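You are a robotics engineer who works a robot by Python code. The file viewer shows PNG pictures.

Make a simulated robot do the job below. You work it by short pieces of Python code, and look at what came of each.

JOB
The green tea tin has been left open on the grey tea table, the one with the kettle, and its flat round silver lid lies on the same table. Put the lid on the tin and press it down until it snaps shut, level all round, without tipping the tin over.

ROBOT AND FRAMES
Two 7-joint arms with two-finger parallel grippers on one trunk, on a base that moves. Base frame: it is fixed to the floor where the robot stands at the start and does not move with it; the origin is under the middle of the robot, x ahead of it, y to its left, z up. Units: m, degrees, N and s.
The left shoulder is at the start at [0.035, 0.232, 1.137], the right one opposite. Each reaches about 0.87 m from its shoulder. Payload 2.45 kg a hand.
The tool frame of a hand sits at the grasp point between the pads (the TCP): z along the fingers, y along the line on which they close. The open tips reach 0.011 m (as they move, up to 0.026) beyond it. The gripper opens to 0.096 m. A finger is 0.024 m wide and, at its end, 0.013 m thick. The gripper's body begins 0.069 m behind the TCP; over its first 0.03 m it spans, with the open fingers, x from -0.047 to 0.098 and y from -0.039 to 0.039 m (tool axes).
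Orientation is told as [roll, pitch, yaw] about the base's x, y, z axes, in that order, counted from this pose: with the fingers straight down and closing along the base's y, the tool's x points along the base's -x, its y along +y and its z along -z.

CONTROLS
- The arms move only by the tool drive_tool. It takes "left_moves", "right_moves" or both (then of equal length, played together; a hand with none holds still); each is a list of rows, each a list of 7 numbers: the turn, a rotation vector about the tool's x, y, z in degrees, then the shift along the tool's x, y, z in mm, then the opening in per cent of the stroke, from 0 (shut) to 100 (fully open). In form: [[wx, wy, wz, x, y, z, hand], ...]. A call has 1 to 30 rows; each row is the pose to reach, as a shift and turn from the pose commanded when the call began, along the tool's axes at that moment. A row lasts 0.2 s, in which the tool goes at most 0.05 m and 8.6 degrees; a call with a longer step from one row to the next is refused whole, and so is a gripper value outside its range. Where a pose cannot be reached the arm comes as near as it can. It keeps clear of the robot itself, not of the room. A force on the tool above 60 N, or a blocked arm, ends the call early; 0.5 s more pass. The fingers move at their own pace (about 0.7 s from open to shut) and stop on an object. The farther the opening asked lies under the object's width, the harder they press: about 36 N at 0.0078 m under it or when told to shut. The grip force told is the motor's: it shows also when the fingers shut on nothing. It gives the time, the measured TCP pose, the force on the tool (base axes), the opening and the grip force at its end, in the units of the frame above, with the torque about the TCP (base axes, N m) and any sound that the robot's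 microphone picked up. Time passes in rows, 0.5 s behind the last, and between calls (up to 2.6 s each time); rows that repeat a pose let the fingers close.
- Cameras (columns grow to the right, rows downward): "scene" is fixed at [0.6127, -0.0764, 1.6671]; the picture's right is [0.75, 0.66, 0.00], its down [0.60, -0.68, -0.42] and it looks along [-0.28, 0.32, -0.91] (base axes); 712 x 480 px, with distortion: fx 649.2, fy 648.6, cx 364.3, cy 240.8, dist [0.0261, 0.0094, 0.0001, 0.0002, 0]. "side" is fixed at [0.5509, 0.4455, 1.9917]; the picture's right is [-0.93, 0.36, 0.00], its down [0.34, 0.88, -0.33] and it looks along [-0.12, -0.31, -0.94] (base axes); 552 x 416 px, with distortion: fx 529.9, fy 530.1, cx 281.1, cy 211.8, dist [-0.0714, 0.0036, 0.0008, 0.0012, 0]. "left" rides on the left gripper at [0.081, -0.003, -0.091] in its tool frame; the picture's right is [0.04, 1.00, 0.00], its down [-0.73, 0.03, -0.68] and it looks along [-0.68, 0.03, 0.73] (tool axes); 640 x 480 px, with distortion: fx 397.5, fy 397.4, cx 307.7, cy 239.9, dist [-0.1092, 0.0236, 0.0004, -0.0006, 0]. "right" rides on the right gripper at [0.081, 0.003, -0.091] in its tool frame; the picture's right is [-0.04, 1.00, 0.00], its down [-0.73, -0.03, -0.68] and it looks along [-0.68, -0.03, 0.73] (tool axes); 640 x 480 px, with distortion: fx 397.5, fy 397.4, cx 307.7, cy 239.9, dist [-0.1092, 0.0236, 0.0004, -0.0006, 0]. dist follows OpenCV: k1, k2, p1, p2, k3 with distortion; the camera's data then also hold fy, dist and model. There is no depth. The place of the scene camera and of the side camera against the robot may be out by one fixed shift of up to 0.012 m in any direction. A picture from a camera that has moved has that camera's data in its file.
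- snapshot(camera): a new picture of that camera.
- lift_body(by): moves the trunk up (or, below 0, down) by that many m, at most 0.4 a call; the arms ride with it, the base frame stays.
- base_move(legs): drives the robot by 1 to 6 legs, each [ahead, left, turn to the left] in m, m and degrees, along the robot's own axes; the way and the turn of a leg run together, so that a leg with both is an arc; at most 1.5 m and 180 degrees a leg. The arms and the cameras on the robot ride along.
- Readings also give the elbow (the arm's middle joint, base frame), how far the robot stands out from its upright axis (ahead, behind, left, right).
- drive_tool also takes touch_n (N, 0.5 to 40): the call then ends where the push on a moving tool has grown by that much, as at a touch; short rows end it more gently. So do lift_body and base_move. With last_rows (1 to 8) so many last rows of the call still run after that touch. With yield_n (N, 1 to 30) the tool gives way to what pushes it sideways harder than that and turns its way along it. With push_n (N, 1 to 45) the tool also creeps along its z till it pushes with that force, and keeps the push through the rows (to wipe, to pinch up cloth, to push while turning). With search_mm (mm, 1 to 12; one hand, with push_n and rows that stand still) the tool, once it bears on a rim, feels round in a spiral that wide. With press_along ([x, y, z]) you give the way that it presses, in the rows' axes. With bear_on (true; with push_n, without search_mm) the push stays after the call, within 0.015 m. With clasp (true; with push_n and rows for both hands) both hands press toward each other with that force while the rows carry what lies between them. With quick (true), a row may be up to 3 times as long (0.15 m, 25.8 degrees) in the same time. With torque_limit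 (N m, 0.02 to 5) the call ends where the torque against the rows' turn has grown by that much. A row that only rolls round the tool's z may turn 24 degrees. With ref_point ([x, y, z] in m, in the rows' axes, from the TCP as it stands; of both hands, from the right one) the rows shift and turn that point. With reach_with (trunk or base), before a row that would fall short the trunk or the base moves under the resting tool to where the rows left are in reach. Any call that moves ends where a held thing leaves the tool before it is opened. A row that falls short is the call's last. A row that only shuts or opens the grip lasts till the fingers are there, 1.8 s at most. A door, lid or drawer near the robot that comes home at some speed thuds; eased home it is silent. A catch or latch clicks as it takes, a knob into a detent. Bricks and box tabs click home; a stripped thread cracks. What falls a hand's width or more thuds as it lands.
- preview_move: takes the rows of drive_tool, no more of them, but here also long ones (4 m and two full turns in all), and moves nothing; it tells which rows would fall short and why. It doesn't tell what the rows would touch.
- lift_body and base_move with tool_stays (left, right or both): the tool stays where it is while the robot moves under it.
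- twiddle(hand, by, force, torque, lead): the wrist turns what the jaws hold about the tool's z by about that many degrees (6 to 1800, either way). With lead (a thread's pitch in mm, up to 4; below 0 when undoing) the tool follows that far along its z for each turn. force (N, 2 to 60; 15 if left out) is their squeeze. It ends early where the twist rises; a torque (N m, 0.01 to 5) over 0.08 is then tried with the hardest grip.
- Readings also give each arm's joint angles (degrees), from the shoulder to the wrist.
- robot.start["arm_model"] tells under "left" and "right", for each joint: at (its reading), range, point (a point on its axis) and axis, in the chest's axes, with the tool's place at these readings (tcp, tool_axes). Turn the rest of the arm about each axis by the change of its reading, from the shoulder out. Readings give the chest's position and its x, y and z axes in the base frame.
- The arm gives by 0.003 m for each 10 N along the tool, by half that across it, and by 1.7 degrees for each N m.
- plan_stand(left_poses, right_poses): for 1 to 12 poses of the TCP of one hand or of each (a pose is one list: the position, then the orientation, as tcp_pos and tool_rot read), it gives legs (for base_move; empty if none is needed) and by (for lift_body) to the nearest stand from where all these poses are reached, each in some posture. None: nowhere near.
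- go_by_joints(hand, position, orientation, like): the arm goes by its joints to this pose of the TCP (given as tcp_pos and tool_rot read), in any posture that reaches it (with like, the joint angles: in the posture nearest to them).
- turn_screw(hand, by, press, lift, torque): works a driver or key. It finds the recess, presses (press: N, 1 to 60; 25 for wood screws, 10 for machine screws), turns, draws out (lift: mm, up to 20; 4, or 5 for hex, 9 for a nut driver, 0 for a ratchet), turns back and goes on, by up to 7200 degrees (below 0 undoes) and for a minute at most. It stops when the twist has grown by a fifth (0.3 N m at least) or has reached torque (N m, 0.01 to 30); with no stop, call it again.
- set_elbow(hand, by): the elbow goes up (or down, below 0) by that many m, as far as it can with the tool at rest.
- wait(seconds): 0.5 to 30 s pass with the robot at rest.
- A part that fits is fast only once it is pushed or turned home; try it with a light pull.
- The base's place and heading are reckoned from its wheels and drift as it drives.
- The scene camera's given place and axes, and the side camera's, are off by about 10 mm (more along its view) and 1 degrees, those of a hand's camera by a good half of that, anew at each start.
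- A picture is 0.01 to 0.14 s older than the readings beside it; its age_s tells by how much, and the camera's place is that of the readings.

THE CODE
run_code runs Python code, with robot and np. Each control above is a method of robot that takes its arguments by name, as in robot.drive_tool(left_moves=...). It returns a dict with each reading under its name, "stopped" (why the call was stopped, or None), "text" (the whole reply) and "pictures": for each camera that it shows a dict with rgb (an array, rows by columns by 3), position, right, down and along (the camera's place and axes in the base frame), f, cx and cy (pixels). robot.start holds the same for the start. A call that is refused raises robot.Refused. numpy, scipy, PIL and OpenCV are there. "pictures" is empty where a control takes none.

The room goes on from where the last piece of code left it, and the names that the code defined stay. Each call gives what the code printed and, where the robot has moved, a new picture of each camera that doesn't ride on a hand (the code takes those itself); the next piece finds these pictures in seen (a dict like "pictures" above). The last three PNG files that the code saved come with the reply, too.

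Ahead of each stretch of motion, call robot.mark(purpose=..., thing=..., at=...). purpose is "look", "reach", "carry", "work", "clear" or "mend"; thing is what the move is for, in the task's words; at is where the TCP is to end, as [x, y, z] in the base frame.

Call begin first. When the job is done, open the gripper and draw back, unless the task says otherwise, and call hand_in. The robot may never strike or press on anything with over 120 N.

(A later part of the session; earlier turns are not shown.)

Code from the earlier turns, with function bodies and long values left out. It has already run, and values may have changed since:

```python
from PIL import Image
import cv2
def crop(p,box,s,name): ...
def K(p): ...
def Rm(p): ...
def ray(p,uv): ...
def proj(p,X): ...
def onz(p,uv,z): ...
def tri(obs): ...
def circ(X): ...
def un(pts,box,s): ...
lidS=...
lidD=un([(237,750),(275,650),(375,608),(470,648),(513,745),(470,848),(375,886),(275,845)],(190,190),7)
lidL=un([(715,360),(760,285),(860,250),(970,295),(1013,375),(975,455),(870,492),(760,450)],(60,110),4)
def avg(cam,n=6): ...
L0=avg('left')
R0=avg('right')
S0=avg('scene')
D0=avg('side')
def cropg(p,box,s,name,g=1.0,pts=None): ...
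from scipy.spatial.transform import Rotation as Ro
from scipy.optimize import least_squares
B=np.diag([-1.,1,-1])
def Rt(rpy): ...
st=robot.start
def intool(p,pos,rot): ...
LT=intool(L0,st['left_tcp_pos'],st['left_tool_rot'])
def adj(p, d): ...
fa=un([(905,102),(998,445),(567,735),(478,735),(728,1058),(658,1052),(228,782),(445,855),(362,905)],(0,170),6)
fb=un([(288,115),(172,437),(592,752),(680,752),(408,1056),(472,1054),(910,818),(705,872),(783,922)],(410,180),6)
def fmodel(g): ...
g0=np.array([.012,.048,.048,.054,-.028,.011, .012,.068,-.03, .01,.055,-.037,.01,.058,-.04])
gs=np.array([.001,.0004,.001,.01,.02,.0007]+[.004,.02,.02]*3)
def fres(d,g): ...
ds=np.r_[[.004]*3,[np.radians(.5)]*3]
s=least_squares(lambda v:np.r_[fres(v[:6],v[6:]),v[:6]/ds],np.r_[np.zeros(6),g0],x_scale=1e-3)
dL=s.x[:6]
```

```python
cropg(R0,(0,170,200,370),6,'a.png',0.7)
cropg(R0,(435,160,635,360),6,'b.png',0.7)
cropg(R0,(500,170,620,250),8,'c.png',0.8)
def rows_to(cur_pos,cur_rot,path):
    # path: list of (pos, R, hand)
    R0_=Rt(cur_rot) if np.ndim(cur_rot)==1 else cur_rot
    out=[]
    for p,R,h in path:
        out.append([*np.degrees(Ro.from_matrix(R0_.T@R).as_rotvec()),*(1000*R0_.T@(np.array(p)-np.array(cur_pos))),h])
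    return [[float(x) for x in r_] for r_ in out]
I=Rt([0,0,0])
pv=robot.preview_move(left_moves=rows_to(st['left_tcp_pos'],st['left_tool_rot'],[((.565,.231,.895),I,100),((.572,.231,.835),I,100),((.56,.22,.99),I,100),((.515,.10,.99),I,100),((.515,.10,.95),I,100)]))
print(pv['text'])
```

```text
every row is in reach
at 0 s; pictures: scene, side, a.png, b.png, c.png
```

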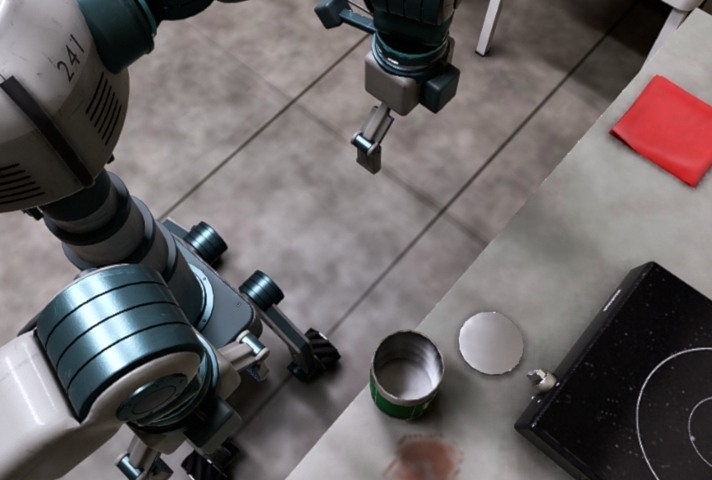

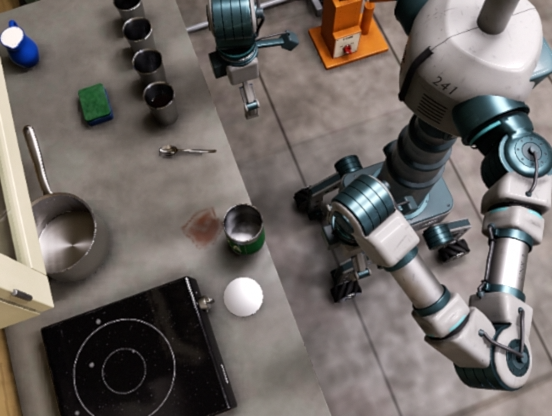

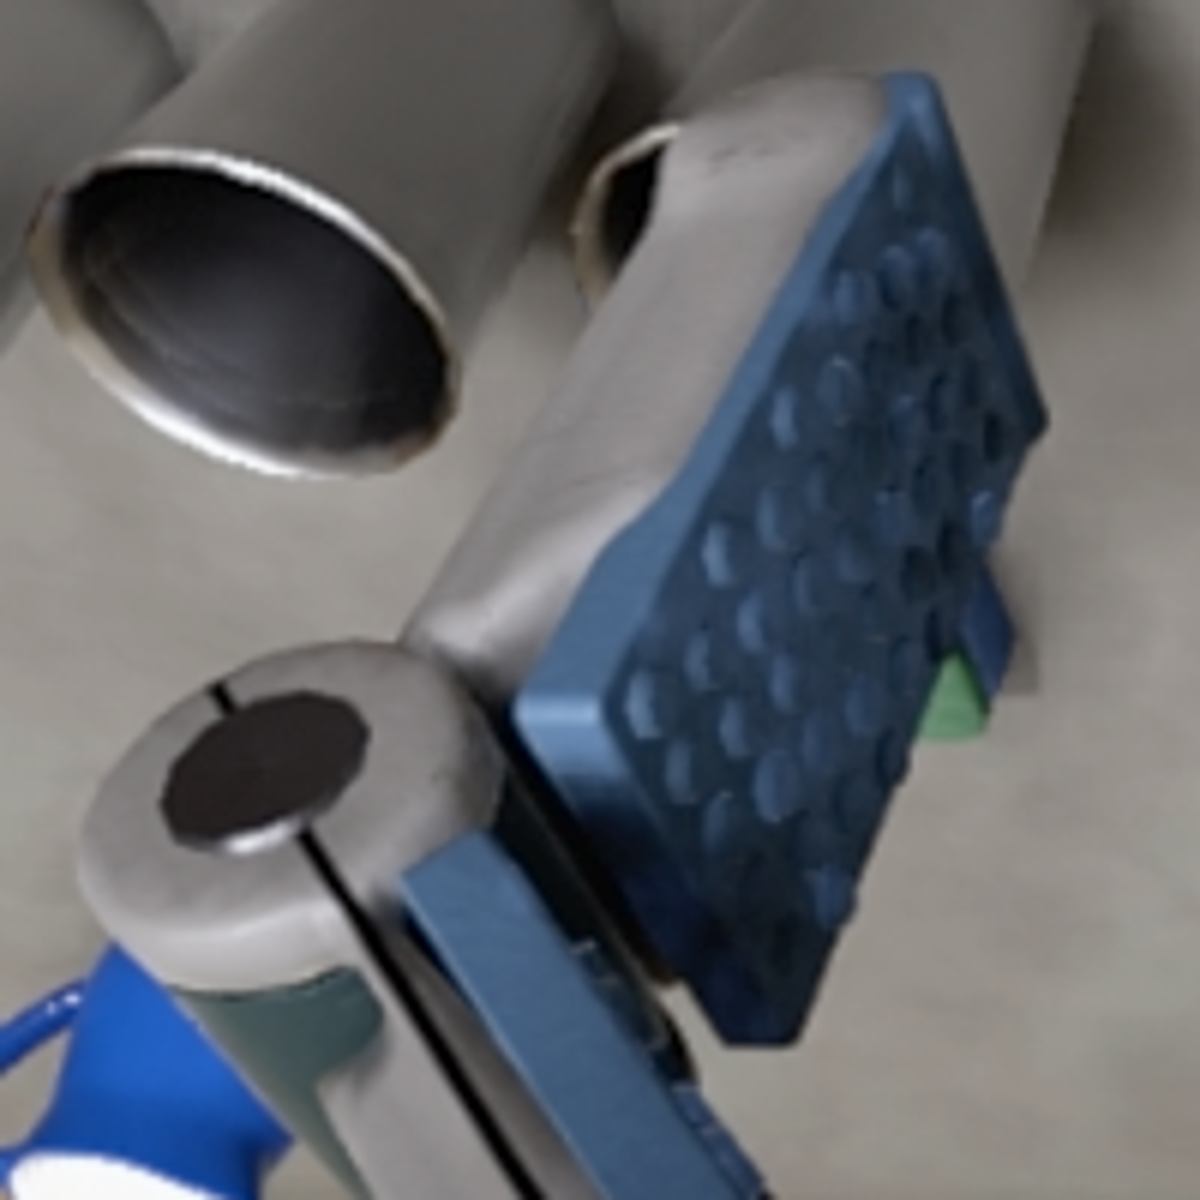

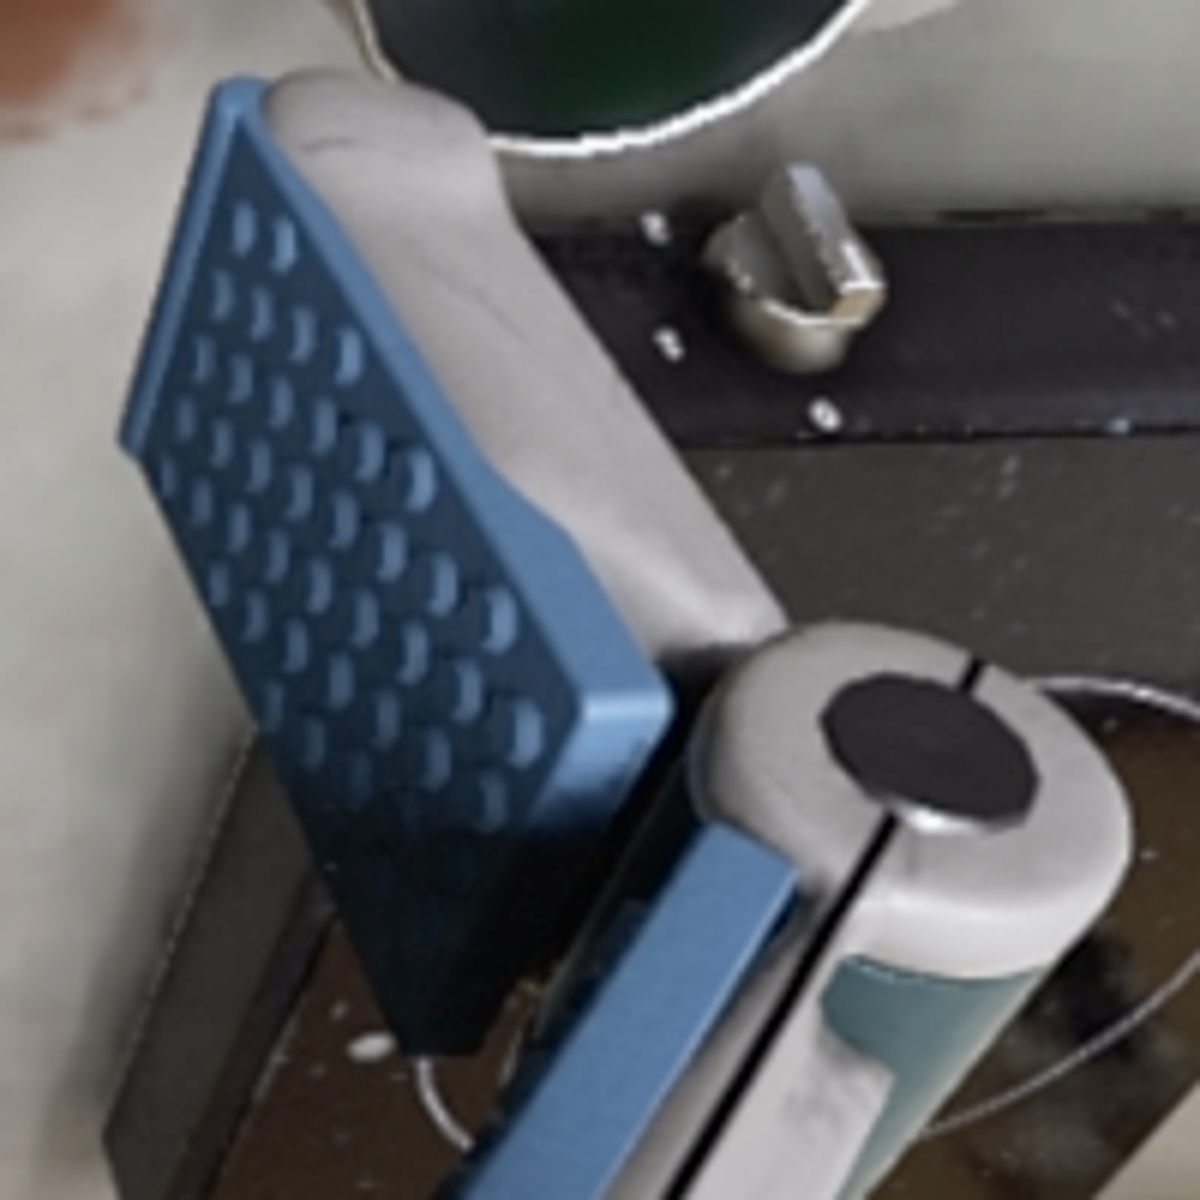

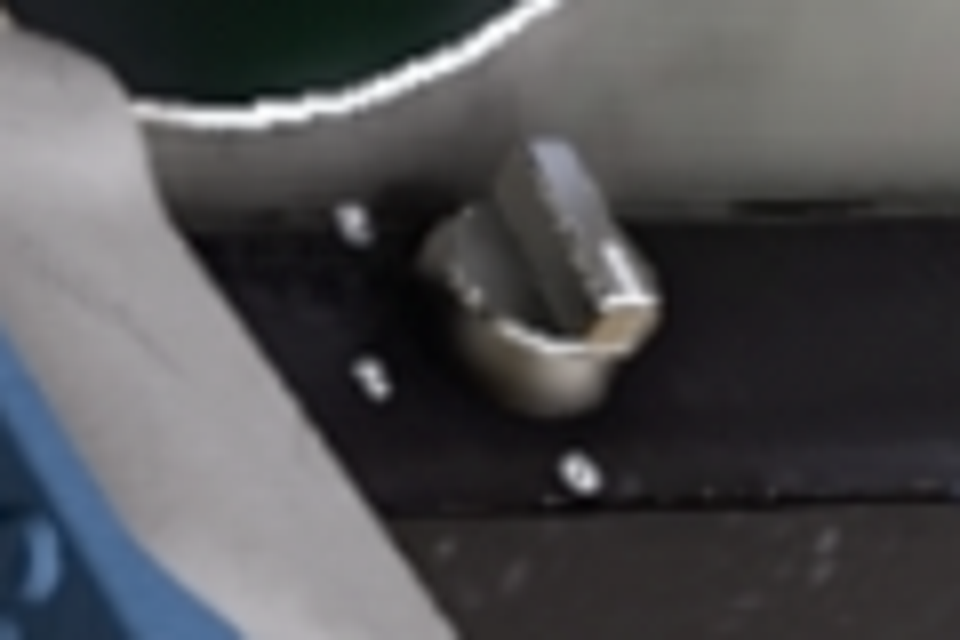

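```python
RT=intool(R0,st['right_tcp_pos'],st['right_tool_rot'])
ra=un([(930,76),(1050,422),(605,708),(514,708),(800,1046),(727,1045),(265,768),(478,830),(400,878)],(0,170),6)
rb=un([(216,86),(120,440),(582,708),(672,702),(402,1054),(475,1053),(930,750),(716,818),(800,866)],(435,160),6)
def fres2(T,d,g,a,b):
    q=adj(T,d);X=fmodel(g)
    return np.r_[(proj(q,X*[1,-1,1])-a).ravel()/.8,(proj(q,X)-b).ravel()/.8]
u1=lambda p,b,s: un([p],b,s)[0]
pts=[{'L0':u1((329,1078),(225,160),8),'R0':u1((579,473),(500,170),8),'S0':u1((1040,469),(350,290),5)},
{'L0':u1((172,967),(225,160),8),'R0':u1((372,379),(500,170),8),'S0':u1((946,555),(350,290),5)},
{'L0':u1((241,799),(225,160),8),'R0':u1((352,224),(500,170),8),'S0':u1((912,538),(350,290),5)},
{'L0':u1((498,757),(0,0),2),'R0':u1((370,1046),(435,160),6),'D0':u1((295,964),(0,0),3)},
{'L0':u1((599,780),(0,0),2),'D0':u1((275,1094),(0,0),3)},
{'L0':u1((689,810),(0,0),2),'D0':u1((231,1239),(0,0),3)},
{'R0':u1((534,178),(0,0),2),'D0':u1((648,454),(0,0),3)},
{'R0':u1((482,400),(0,0),2),'D0':u1((476,452),(0,0),3)},
{'L0':u1((910,495),(410,180),6),'S0':np.array([695,187.])}]
lidR=un([(730,347),(800,331),(870,345),(915,390),(926,450),(905,540),(850,607),(780,650),(700,676)],(440,30),5)
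tinR=un([(590,316),(680,330),(745,378),(776,470),(762,560),(715,645),(650,705),(560,755),(450,781),(290,715),(265,630),(290,520),(350,430),(440,362),(520,327)],(440,30),5)
tinL=un([(630,152),(560,160),(500,208),(460,270),(455,320),(470,380),(497,420),(965,287),(1010,350),(1030,420),(1012,495),(960,548)],(0,170),6)
tinS=un([(280,199),(370,222),(440,285),(474,380),(450,470),(385,532),(300,555),(210,537),(140,475),(109,385),(128,295),(190,228)],(350,290),5)
tinD=un([(372,97),(460,122),(511,215),(480,318),(380,368),(280,335),(233,240),(270,140)],(190,190),7)
cams={'L0':(L0,0),'R0':(R0,1),'S0':(S0,2),'D0':(D0,3)}
circs=[{'L0':lidL,'R0':lidR,'S0':lidS,'D0':lidD},{'L0':tinL,'R0':tinR,'S0':tinS,'D0':tinD}]
c0=[[.572,.231,.825,.043],[.52,.1,.94,.043]]
def cres(p,uv,c):
    X=onz(p,uv,c[2]); v=X[:,:2]-c[:2]; a=np.arctan2(v[:,1],v[:,0])
    f=lambda a: proj(p,np.c_[c[0]+c[3]*np.cos(a),c[1]+c[3]*np.sin(a),np.full(len(a),c[2])])
    q=f(a);t=f(a+1e-3)-q;t/=np.linalg.norm(t,axis=1)[:,None]
    return (uv-q)[:,0]*t[:,1]-(uv-q)[:,1]*t[:,0]
def cpts(p,c,n=90):
    a=np.linspace(0,2*np.pi,n,endpoint=False); return proj(p,np.c_[c[0]+c[3]*np.cos(a),c[1]+c[3]*np.sin(a),np.full(n,c[2])])
dsig=np.array([ds,ds,np.r_[[.01]*3,[np.radians(.8)]*3],np.r_[[.01]*3,[np.radians(.8)]*3]])
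def BA():
    X0=[tri([(cams[k][0],u) for k,u in o.items()])[0] for o in pts]
    nc=len(circs)
    def unpack(v): return v[:24].reshape(4,6),v[24:39],v[39:39+4*nc].reshape(-1,4),v[39+4*nc:].reshape(-1,3)
    def res(v):
        d,g,C,X=unpack(v); cs={k:adj(p,d[i]) for k,(p,i) in cams.items()}
        o=[(d/dsig).ravel(),(g-g0)/gs,fres2(LT,d[0],g,fa,fb),fres2(RT,d[1],g,ra,rb)]
        for x,ob in zip(X,pts):
            for k,u in ob.items(): o.append((proj(cs[k],x)[0]-u)/.5)
        for c,ob in zip(C,circs):
            for k,u in ob.items(): o.append(cres(cs[k],u,c)/.6)
        return np.concatenate(o)
    s=least_squares(res,np.r_[np.zeros(24),g0,np.ravel(c0),np.ravel(X0)],x_scale=1e-3,loss='soft_l1',f_scale=2)
    d,g,C,X=unpack(s.x); sd=unpack(np.sqrt(np.diag(np.linalg.inv(s.jac.T@s.jac))))
    print('rms',s.fun.std(),abs(s.fun).max());print(np.c_[d[:,:3],np.degrees(d[:,3:])]);print(g);print(C,sd[2]);print(X)
    return d,g,C,X
d,g,C,X=BA()
```

```text
rms 0.6203086980131456 2.0283551202619954
[[ 0.0028 -0.0025  0.0009  0.2764  0.089  -0.2011]
 [-0.0009  0.0017  0.0048  0.4458  0.264  -0.2285]
 [ 0.0005 -0.0031 -0.0084  0.6738  0.1028  0.3022]
 [-0.0071 -0.0048  0.0016 -1.2648 -0.4626 -0.77  ]]
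[ 0.0116  0.0479  0.0492  0.0527 -0.0309  0.0109  0.013   0.0604 -0.0352
  0.0124  0.051  -0.0375  0.0126  0.053  -0.0399]
[[0.5746 0.23   0.8178 0.0438]
 [0.523  0.1038 0.9347 0.0421]] [[0.0016 0.0009 0.0021 0.0002]
 [0.0011 0.0006 0.0014 0.0001]]
[[ 0.6699  0.2208  0.8753]
 [ 0.6657  0.1945  0.8574]
 [ 0.6587  0.2025  0.8272]
 [ 0.8771  0.1874  0.8784]
 [ 0.9127  0.2688  0.878 ]
 [ 0.9649  0.3502  0.8785]
 [ 0.5231 -0.1304  0.8104]
 [ 0.6544 -0.1741  0.8245]
 [ 0.6638  0.6365  0.8084]]
at 0 s; pictures: none, as the robot has not moved
```

```python
from scipy.spatial.transform import Slerp
from scipy.interpolate import BPoly
def ease(n):
    t=np.arange(1,n+1)/n; return t*t*(3-2*t)
def bez(ctrl,n):
    ctrl=np.array(ctrl,float); bp=BPoly(ctrl[:,None,:],[0,1]); u=np.linspace(0,1,400); Q=bp(u)
    s_=np.r_[0,np.cumsum(np.linalg.norm(np.diff(Q,axis=0),axis=1))]
    return bp(np.interp(ease(n)*s_[-1],s_,u))
cmd={'p':np.array(st['left_tcp_pos']),'R':Rt(st['left_tool_rot'])}
def show(r):
    for k in('t','stopped','left_tcp_pos','left_tool_rot','left_ft_force','left_wrist_torque','left_width','left_grip_force','left_joint angles','right_tcp_pos','right_tool_rot','chest position'): print(k,r.get(k))
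def go(ctrl,n,R=None,hand=100,**kw):
    R=cmd['R'] if R is None else R
    ps=bez([cmd['p']]+list(ctrl),n); sl=Slerp([0,1],Ro.from_matrix([cmd['R'],R]))(ease(n)).as_matrix()
    hs=np.broadcast_to(hand,(n,))
    r=robot.drive_tool(left_moves=rows_to(cmd['p'],cmd['R'],list(zip(ps,sl,hs))),**kw)
    cmd['p']=np.array(ps[-1]);cmd['R']=R
    return r
robot.mark(purpose='reach',thing='flat round silver lid',at=[0.5746,0.230,0.822])
r1=go([(.48,.24,1.04),(.555,.231,.96),(.568,.230,.885)],12,R=I)
print(r1['text'])
L1=avg('left')
Image.fromarray(L1['rgb']).resize((1280,960),Image.BICUBIC).save('a.png')
```

```text
t: 3.5
left_tcp_pos: [0.5667, 0.2277, 0.8872]
left_tool_rot: [0.0, 0.1, 0.1]
left_ft_force: [-0.8, 0.4, -0.5]
left_wrist_torque: [0.01, 0.02, -0.01]
left_width: 0.0958
left_grip_force: 0.1
left_joint angles: [87.1, 39.9, -86.4, 84.7, -95.3, 88.5, -135.2]
left_elbow: [0.314, 0.4282, 1.1054]
right_tcp_pos: [0.4456, -0.0834, 1.1266]
right_tool_rot: [-0.2, 0.1, 0.0]
right_ft_force: [-0.3, -0.3, -0.1]
right_wrist_torque: [0.01, 0.0, 0.01]
right_width: 0.096
right_grip_force: 0.0
right_joint angles: [108.9, 27.7, -75.6, 99.3, -72.9, 108.4, -103.9]
right_elbow: [0.338, -0.3663, 1.2275]
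left joints allow a turn about the tool's z of: [30.0, -310.0]
trunk travel left (down, up): [-0.305, 0.262]
robot x, y, heading: [-0.004, -0.0011, -0.0]
stands out: [0.62, 0.275, 0.501, 0.435]
chest position: [0.0202, -0.0005, 1.1389]
chest axes: [[0.9973, -0.0001, -0.074], [0.0, 1.0, -0.0008], [0.074, 0.0008, 0.9973]]
at 4 s; pictures: scene, side, a.png
```

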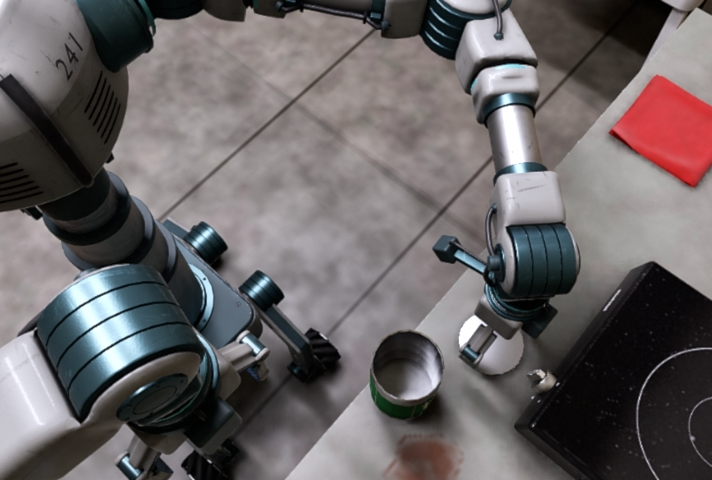

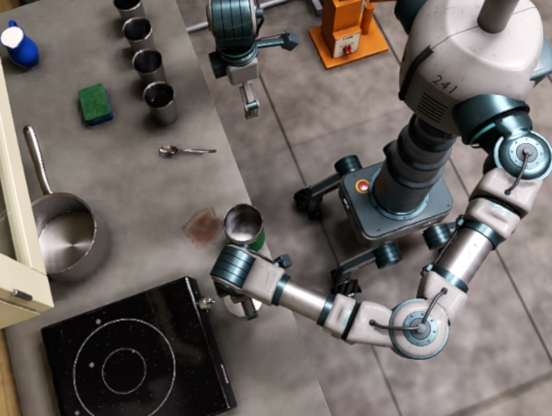

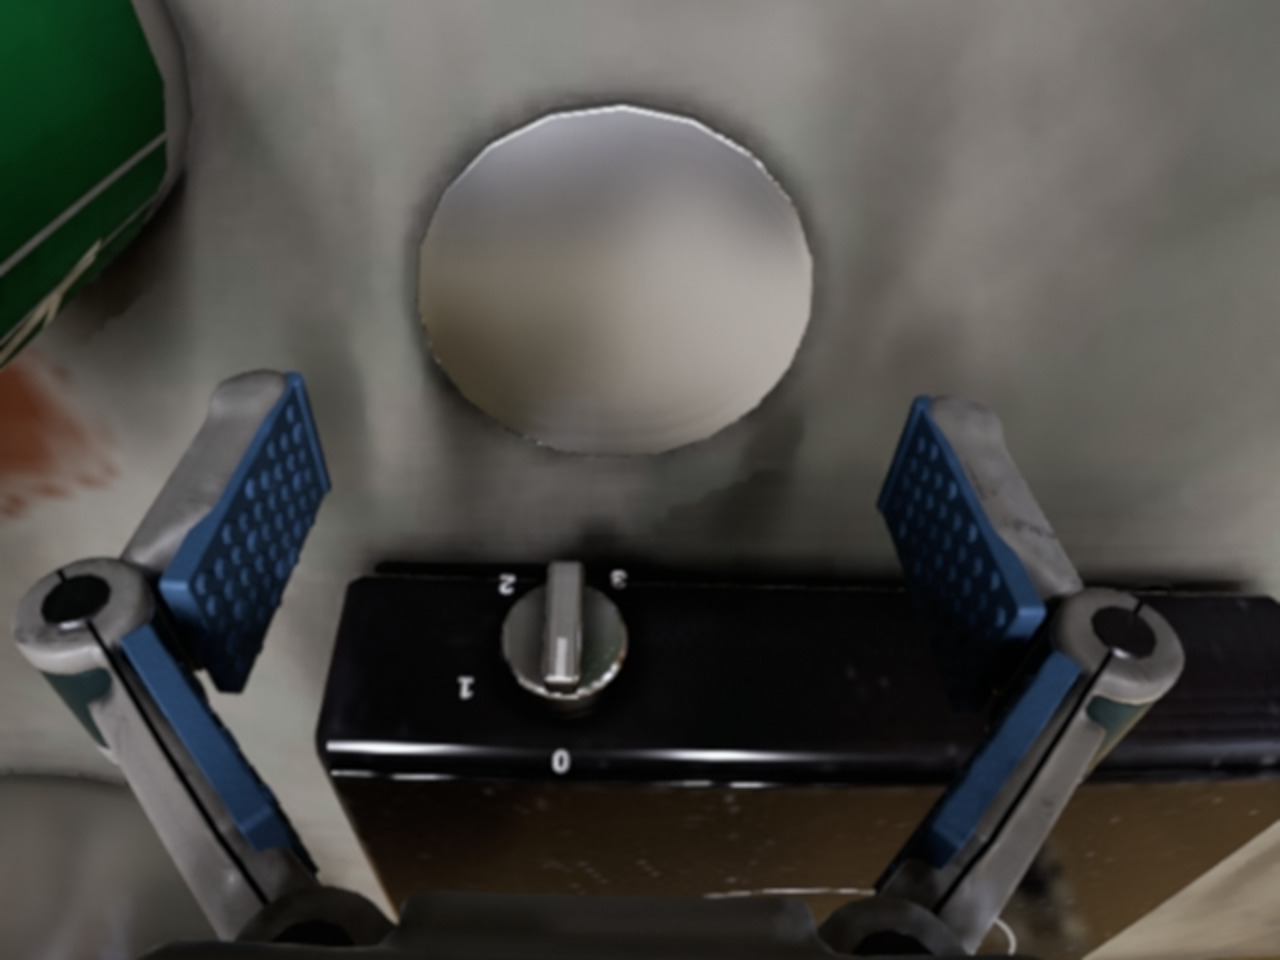

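```python
cropg(L1,(195,40,420,240),6,'a.png',0.8)
cropg(L1,(0,0,130,280),4,'b.png',0.6)
cropg(R0,(380,35,540,205),6,'c.png',0.7)
```

```text
at 4 s; pictures: a.png, b.png, c.png
```

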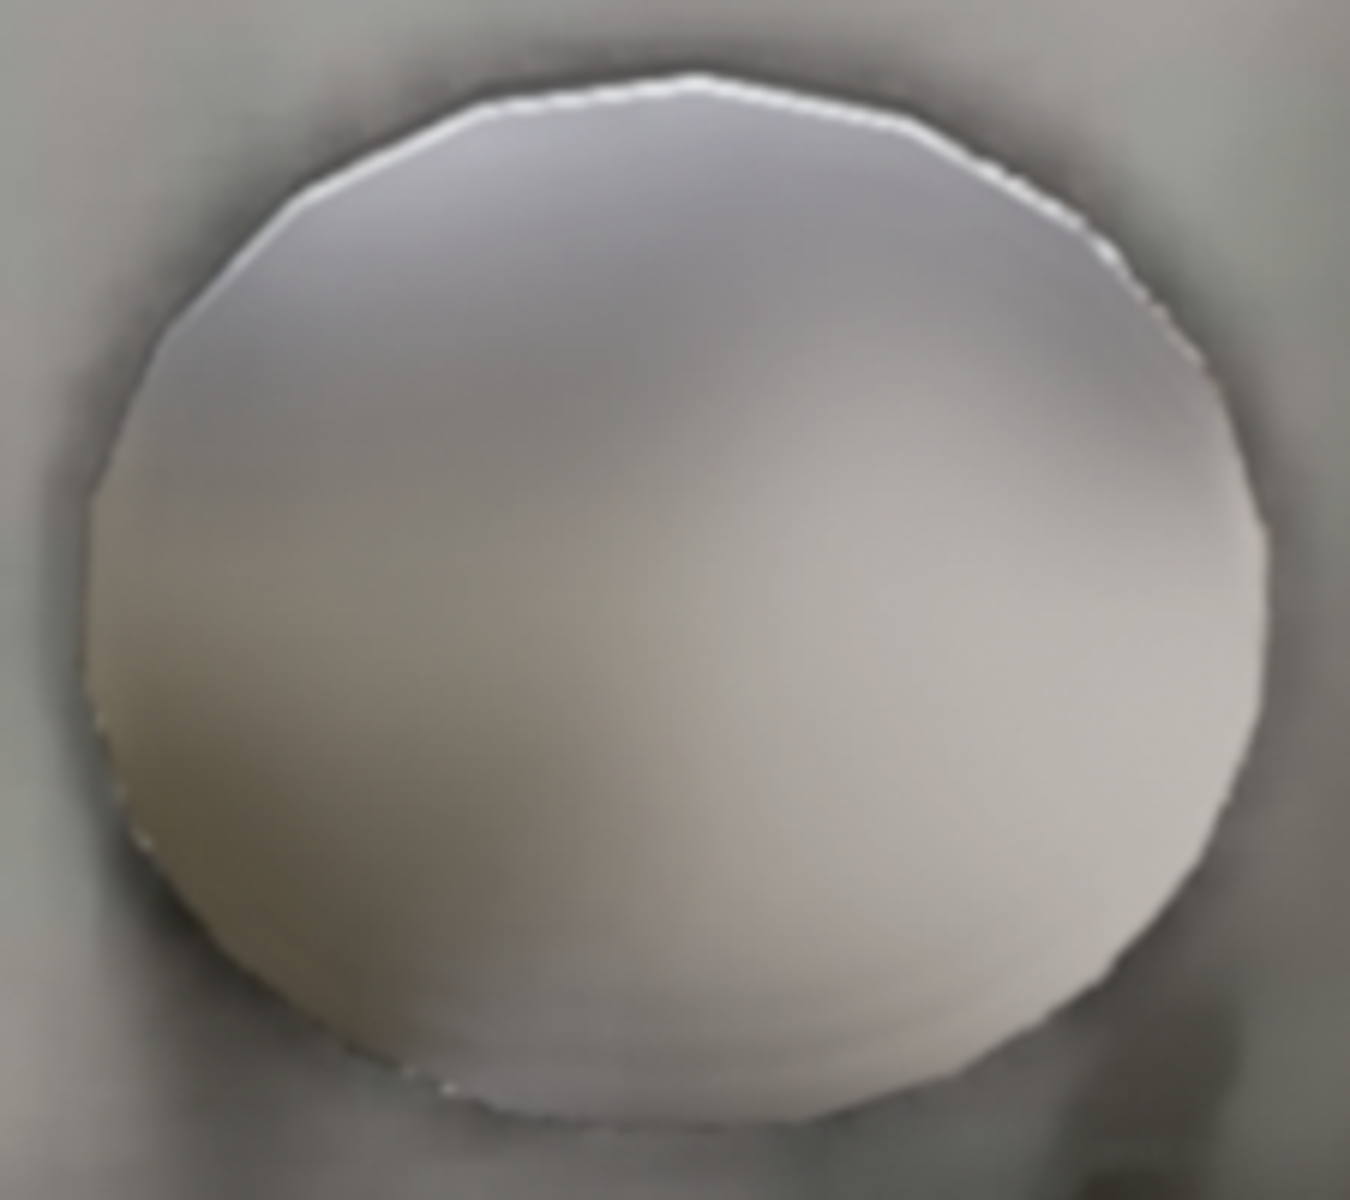

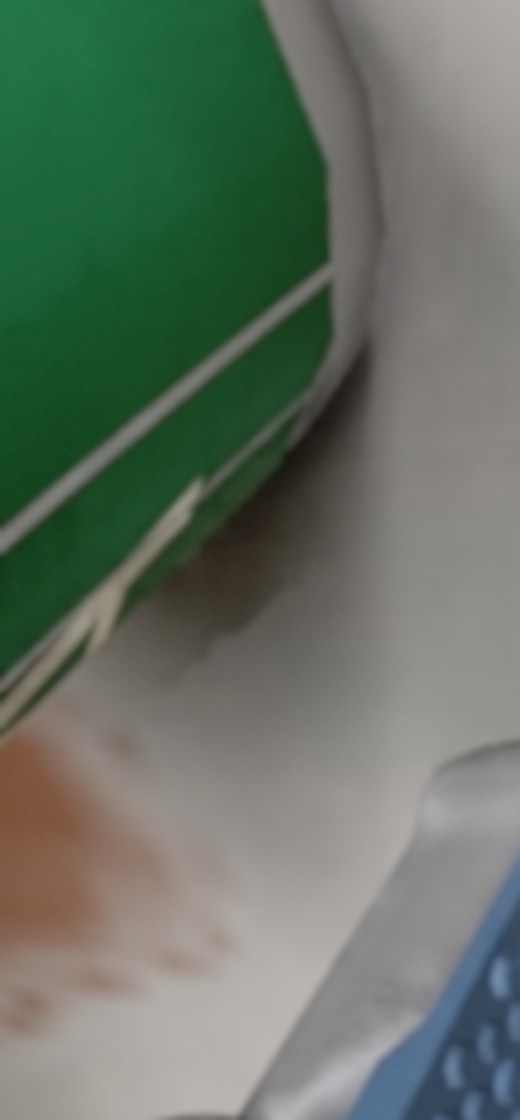

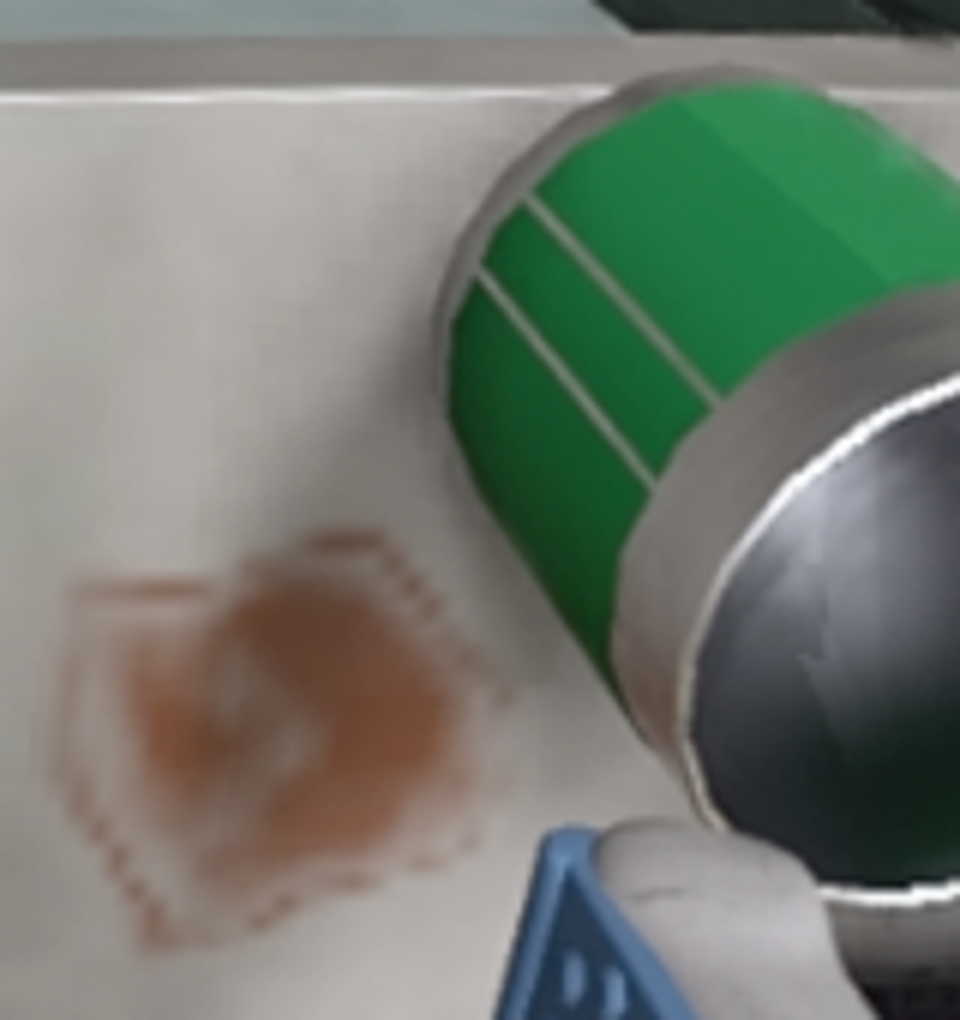

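```python
cams['L1']=(L1,0)
V1=un([(695,72),(910,118),(1085,222),(1207,368),(1270,538),(1262,708),(1202,862),(1102,985),(960,1075),(800,1121),(635,1130),(475,1105),(330,1040),(215,945),(130,830),(85,675),(93,500),(168,333),(300,195),(480,103)],(195,40),6)
lidL1=0.79*V1+0.21*np.roll(V1,1,0)
circs[0]['L1']=lidL1
pts[0]['L1']=u1((561,762),(0,0),2);pts[1]['L1']=u1((466,687),(0,0),2);pts[2]['L1']=u1((507,584),(0,0),2)
pts.append({'L0':u1((437,793),(225,160),8),'L1':u1((619,578),(0,0),2)})
for a,b in (((122,745),(505,695)),((222,942),(468,845)),((176,962),(425,862)),((103,980),(355,882)),((30,1000),(283,908))):
    pts.append({'L1':u1(a,(0,0),4),'R0':u1(b,(380,35),6)})
circs.append({'L1':un([(328,0),(365,95),(384,228),(368,335)],(0,0),4),'R0':un([(436,350),(460,245),(520,160),(610,95),(720,65),(790,72)],(380,35),6),'L0':un([(320,82),(380,68),(450,82),(515,135),(550,205)],(60,110),4)})
c0.append([.523,.104,.81,.042])
d,g,C,X=BA()
Vw=onz(adj(L1,d[0]),V1,C[0,2]);print(circ(Vw)); print(np.linalg.norm(Vw[:,:2]-circ(Vw)[0],axis=1))
print({k:intool(L1,r1['left_tcp_pos'],r1['left_tool_rot'])[k] for k in('position','right','down','along')})
```

```text
rms 0.6655732228620335 2.2535722774997327
[[ 0.002  -0.0028  0.0007  0.1781  0.441  -0.253 ]
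 [-0.0017  0.0014  0.0047  0.3085  0.5946 -0.2512]
 [ 0.0016 -0.0043 -0.0096  0.6565  0.0397 -0.0782]
 [-0.0065 -0.0041 -0.0006 -1.2806 -0.4704 -0.9742]]
[ 0.0116  0.048   0.0493  0.0528 -0.0309  0.0109  0.0127  0.0608 -0.0349
  0.0118  0.0516 -0.0369  0.012   0.0536 -0.0394]
[[0.5742 0.2321 0.8189 0.0439]
 [0.5232 0.1054 0.9349 0.0422]
 [0.5234 0.1055 0.8159 0.0422]] [[0.0008 0.0001 0.0012 0.0002]
 [0.0007 0.0002 0.0011 0.0001]
 [0.0007 0.0003 0.0016 0.0004]]
[[ 0.6696  0.2232  0.8771]
 [ 0.6657  0.1971  0.8586]
 [ 0.6588  0.2053  0.8284]
 [ 0.8772  0.1907  0.8797]
 [ 0.9124  0.2722  0.8792]
 [ 0.9642  0.3538  0.8801]
 [ 0.524  -0.1289  0.8107]
 [ 0.6556 -0.1721  0.8247]
 [ 0.6609  0.6378  0.8119]
 [ 0.6554  0.2372  0.8279]
 [ 0.5994  0.092   0.815 ]
 [ 0.6337  0.0922  0.8144]
 [ 0.6375  0.084   0.8149]
 [ 0.6422  0.0704  0.8145]
 [ 0.6473  0.0563  0.8144]]
(array([0.5741, 0.2321]), np.float64(0.04426418655354055))
[0.0445 0.0443 0.0441 0.0441 0.0443 0.0441 0.0443 0.0447 0.0445 0.0439
 0.0438 0.0443 0.0445 0.0444 0.0446 0.0441 0.0441 0.044  0.0442 0.0444]
{'position': array([ 0.0819, -0.0019, -0.0902]), 'right': array([0.0402, 0.9993, 0.0026]), 'down': array([-0.7337,  0.0312, -0.6788]), 'along': array([-0.6783,  0.0254,  0.7343])}
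at 4 s; pictures: none, as the robot has not moved
```

```python
def mk(T,pos): 
    q=dict(T);q['position']=np.array(pos);return q
LT1=intool(L1,r1['left_tcp_pos'],r1['left_tool_rot'])
NOM=[mk(LT1,[.081,-.003,-.091]),mk(RT,[.081,.003,-.091])]
for k in('right','down','along'): NOM[0][k]=(LT[k]+LT1[k])/2
def campose(p,h):
    R=Rm(p).T@Rm(NOM[h]); return p['position']-R@NOM[h]['position'],R
def toolpose(p,rd,h):
    n=('left','right')[h]; a,Ra=campose(p,h)
    return (a+np.array(rd[n+'_tcp_pos']))/2,Ro.from_matrix([Ra,Rt(rd[n+'_tool_rot'])]).mean().as_matrix()
def world(T,pos,R):
    q=dict(T);q['position']=pos+R@T['position']
    for k in('right','down','along'): q[k]=R@T[k]
    return q
hv={'L0':(0,*toolpose(L0,st,0)),'L1':(0,*toolpose(L1,r1,0)),'R0':(1,*toolpose(R0,st,1))}
print(campose(L0,0)[0],campose(L1,0)[0],campose(R0,1)[0],campose(avg('right',1),1)[0])
def BA2():
    X0=[tri([(cams[k][0],u) for k,u in o.items()])[0] for o in pts]
    nc=len(circs);nh=len(hv)
    def unpack(v): return v[:24].reshape(4,6),v[24:39],v[39:39+4*nc].reshape(-1,4),v[39+4*nc:39+4*nc+6*nh].reshape(-1,6),v[39+4*nc+6*nh:].reshape(-1,3)
    def build(d,E):
        cs={'S0':adj(S0,d[2]),'D0':adj(D0,d[3])};tp={}
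        for (k,(h,pos,R)),e in zip(hv.items(),E):
            tp[k]=(pos+e[:3],Ro.from_rotvec(e[3:]).as_matrix()@R); cs[k]=world(adj(NOM[h],d[h]),*tp[k])
        return cs,tp
    def res(v):
        d,g,C,E,X=unpack(v); cs,_=build(d,E)
        o=[(d/dsig).ravel(),(g-g0)/gs,(E/np.r_[[.0007]*3,[.0012]*3]).ravel(),fres2(NOM[0],d[0],g,fa,fb),fres2(NOM[1],d[1],g,ra,rb),(C[1,[0,1,3]]-C[2,[0,1,3]])/.0002]
        for x,ob in zip(X,pts):
            for k,u in ob.items(): o.append((proj(cs[k],x)[0]-u)/.5)
        for c,ob in zip(C,circs):
            for k,u in ob.items(): o.append(cres(cs[k],u,c)/.6)
        return np.concatenate(o)
    s=least_squares(res,np.r_[np.zeros(24),g0,np.ravel(c0),np.zeros(6*nh),np.ravel(X0)],x_scale=1e-3,loss='soft_l1',f_scale=2)
    d,g,C,E,X=unpack(s.x); sd=unpack(np.sqrt(np.diag(np.linalg.inv(s.jac.T@s.jac))))
    print('rms',s.fun.std(),abs(s.fun).max());print(np.c_[d[:,:3],np.degrees(d[:,3:])]);print(g);print(C,sd[2]);print(E);print(X)
    return d,g,C,X,*build(d,E)
d,g,C,X,cs,tp=BA2()
print(tp['L1'][0],'lid - tcp',C[0,:3]-tp['L1'][0])
def enh(p,box,s,name,lo,hi):
    a=np.clip((p['rgb'].astype(float)-lo)/(hi-lo),0,1)*255
    im=Image.fromarray(a.astype(np.uint8)).crop(box); im.resize((im.width*s,im.height*s),Image.BICUBIC).save(name)
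enh(L1,(250,35,370,90),10,'a.png',30,150)
enh(R0,(575,85,635,135),16,'b.png',30,200)
enh(S0,(450,305,532,385),12,'c.png',30,200)
```

```text
[0.3716 0.2569 1.1018] [0.5658 0.2289 0.8863] [ 0.4447 -0.0846  1.1272] [ 0.4447 -0.0847  1.1272]
rms 0.6130599942756574 2.1709736719126176
[[ 0.0011 -0.0034  0.0001  0.1665  0.0836 -0.1861]
 [-0.0025  0.0014  0.0038  0.4048  0.3566 -0.2292]
 [ 0.0006 -0.0044 -0.0078  0.6004  0.0196  0.1621]
 [-0.0076 -0.0042  0.0035 -1.1852 -0.4138 -0.779 ]]
[ 0.0116  0.0479  0.0492  0.0527 -0.0309  0.0109  0.0129  0.0605 -0.035
  0.0124  0.0511 -0.0374  0.0125  0.0531 -0.0398]
[[0.5734 0.2291 0.8198 0.0437]
 [0.5222 0.1034 0.9358 0.042 ]
 [0.5222 0.1034 0.8172 0.042 ]] [[0.0011 0.0006 0.0015 0.0002]
 [0.0009 0.0005 0.0012 0.0001]
 [0.0009 0.0006 0.0015 0.0002]]
[[ 0.0001  0.0001  0.0002  0.      0.0002  0.0002]
 [-0.     -0.0003 -0.0004 -0.0002  0.0002  0.0001]
 [-0.0001  0.0003  0.0001  0.0002  0.0001 -0.0001]]
[[ 0.6684  0.22    0.8777]
 [ 0.6644  0.194   0.8594]
 [ 0.6575  0.2021  0.8294]
 [ 0.875   0.1869  0.8805]
 [ 0.9102  0.268   0.8803]
 [ 0.9622  0.3492  0.8809]
 [ 0.5221 -0.1301  0.8127]
 [ 0.653  -0.1736  0.8266]
 [ 0.6612  0.6332  0.8118]
 [ 0.6564  0.2339  0.8269]
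 [ 0.5978  0.0896  0.8165]
 [ 0.632   0.0896  0.8159]
 [ 0.6357  0.0814  0.8164]
 [ 0.6402  0.0679  0.8161]
 [ 0.6453  0.0538  0.816 ]]
[0.5662 0.228  0.8864] lid - tcp [ 0.0072  0.0011 -0.0666]
at 4 s; pictures: a.png, b.png, c.png
```

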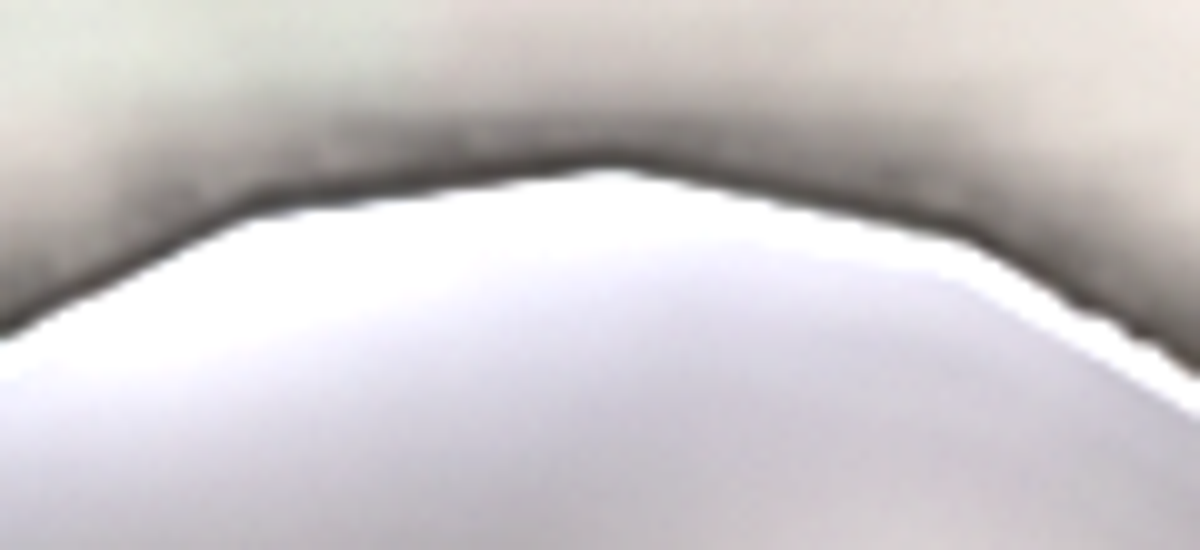

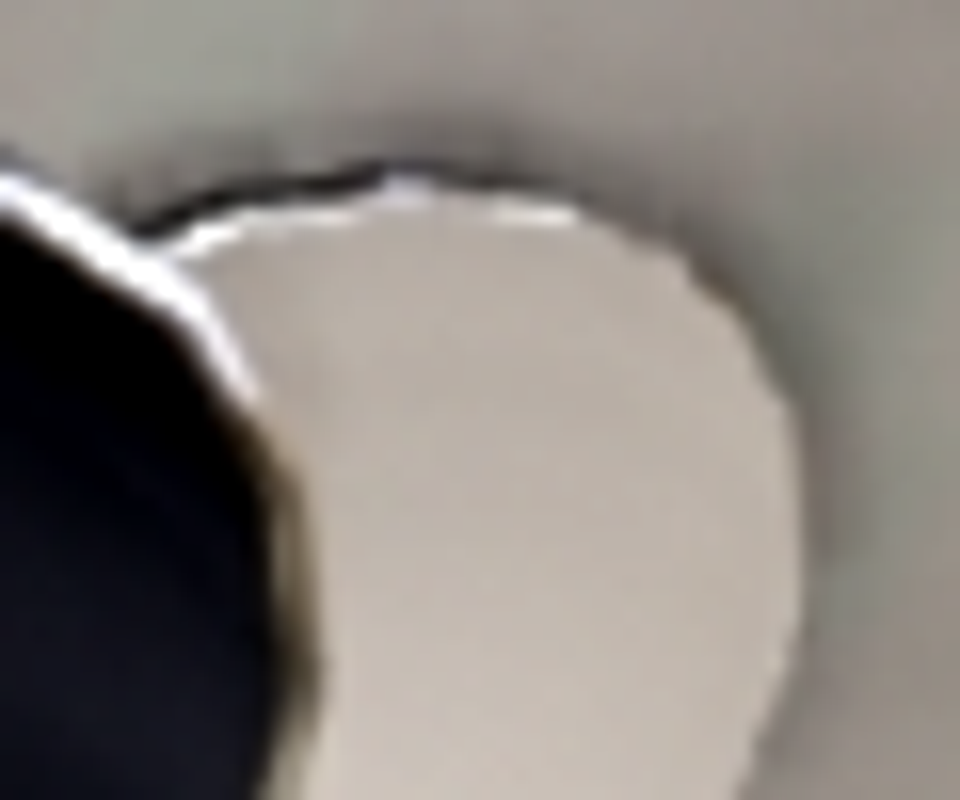

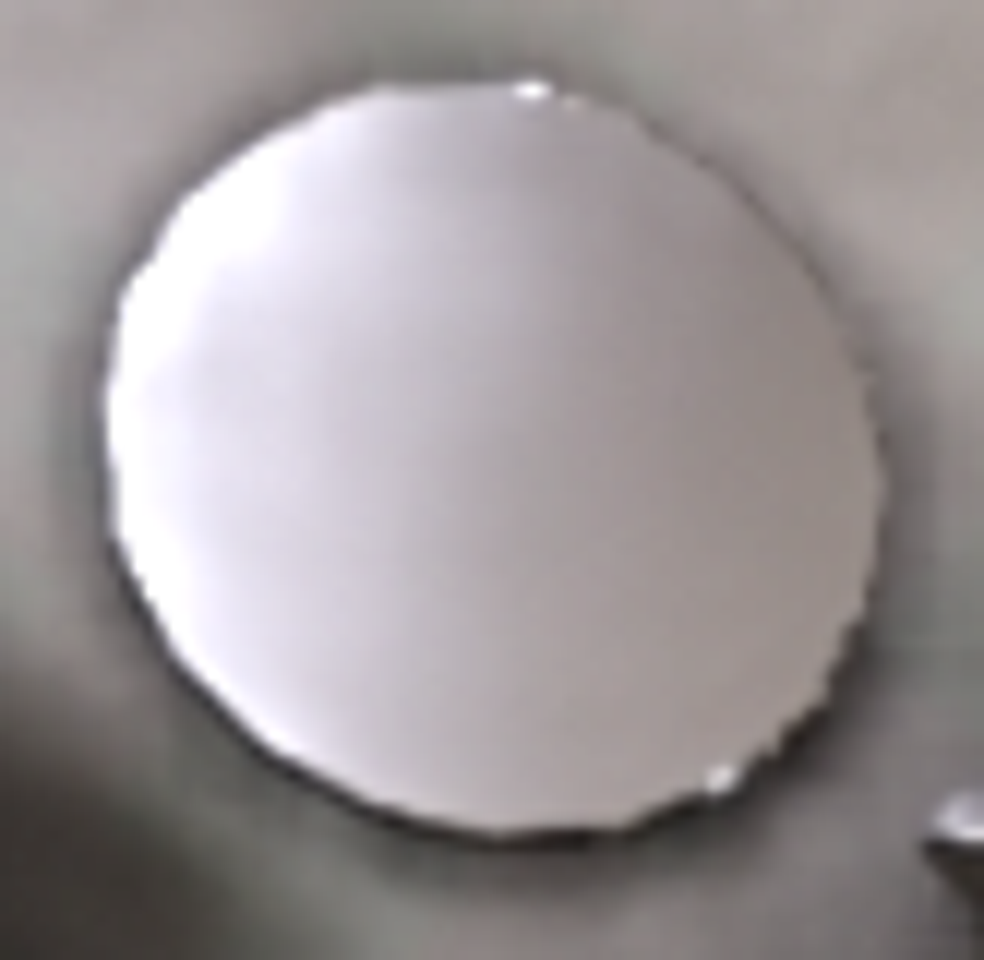

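```python
cmd['p']=tp['L1'][0].copy(); cmd['R']=I
robot.mark(purpose='reach',thing='flat round silver lid',at=[0.5734,0.2291,0.830])
r2=go([(.5734,.2291,.862),(.5734,.2291,.85),(.5734,.2291,.830)],8,R=I)
show(r2)
L2=avg('left'); print(campose(L2,0)[0])
Image.fromarray(L2['rgb']).resize((1280,960),Image.BICUBIC).save('a.png')
cropg(L2,(130,90,490,350),4,'b.png',0.8)
```

```text
t 5.3
stopped None
left_tcp_pos [0.5753, 0.2272, 0.8307]
left_tool_rot [0.0, 0.2, 0.2]
left_ft_force [-0.8, 0.1, 1.6]
left_wrist_torque [0.1, 0.0, 0.07]
left_width 0.0958
left_grip_force 0.4
left_joint angles [82.4, 37.7, -88.1, 79.9, -98.2, 83.2, -137.4]
right_tcp_pos [0.4456, -0.0834, 1.1266]
right_tool_rot [-0.2, 0.1, 0.0]
chest position [0.0202, -0.0005, 1.1389]
[0.575  0.2288 0.8303]
at 5 s; pictures: scene, side, a.png, b.png
```

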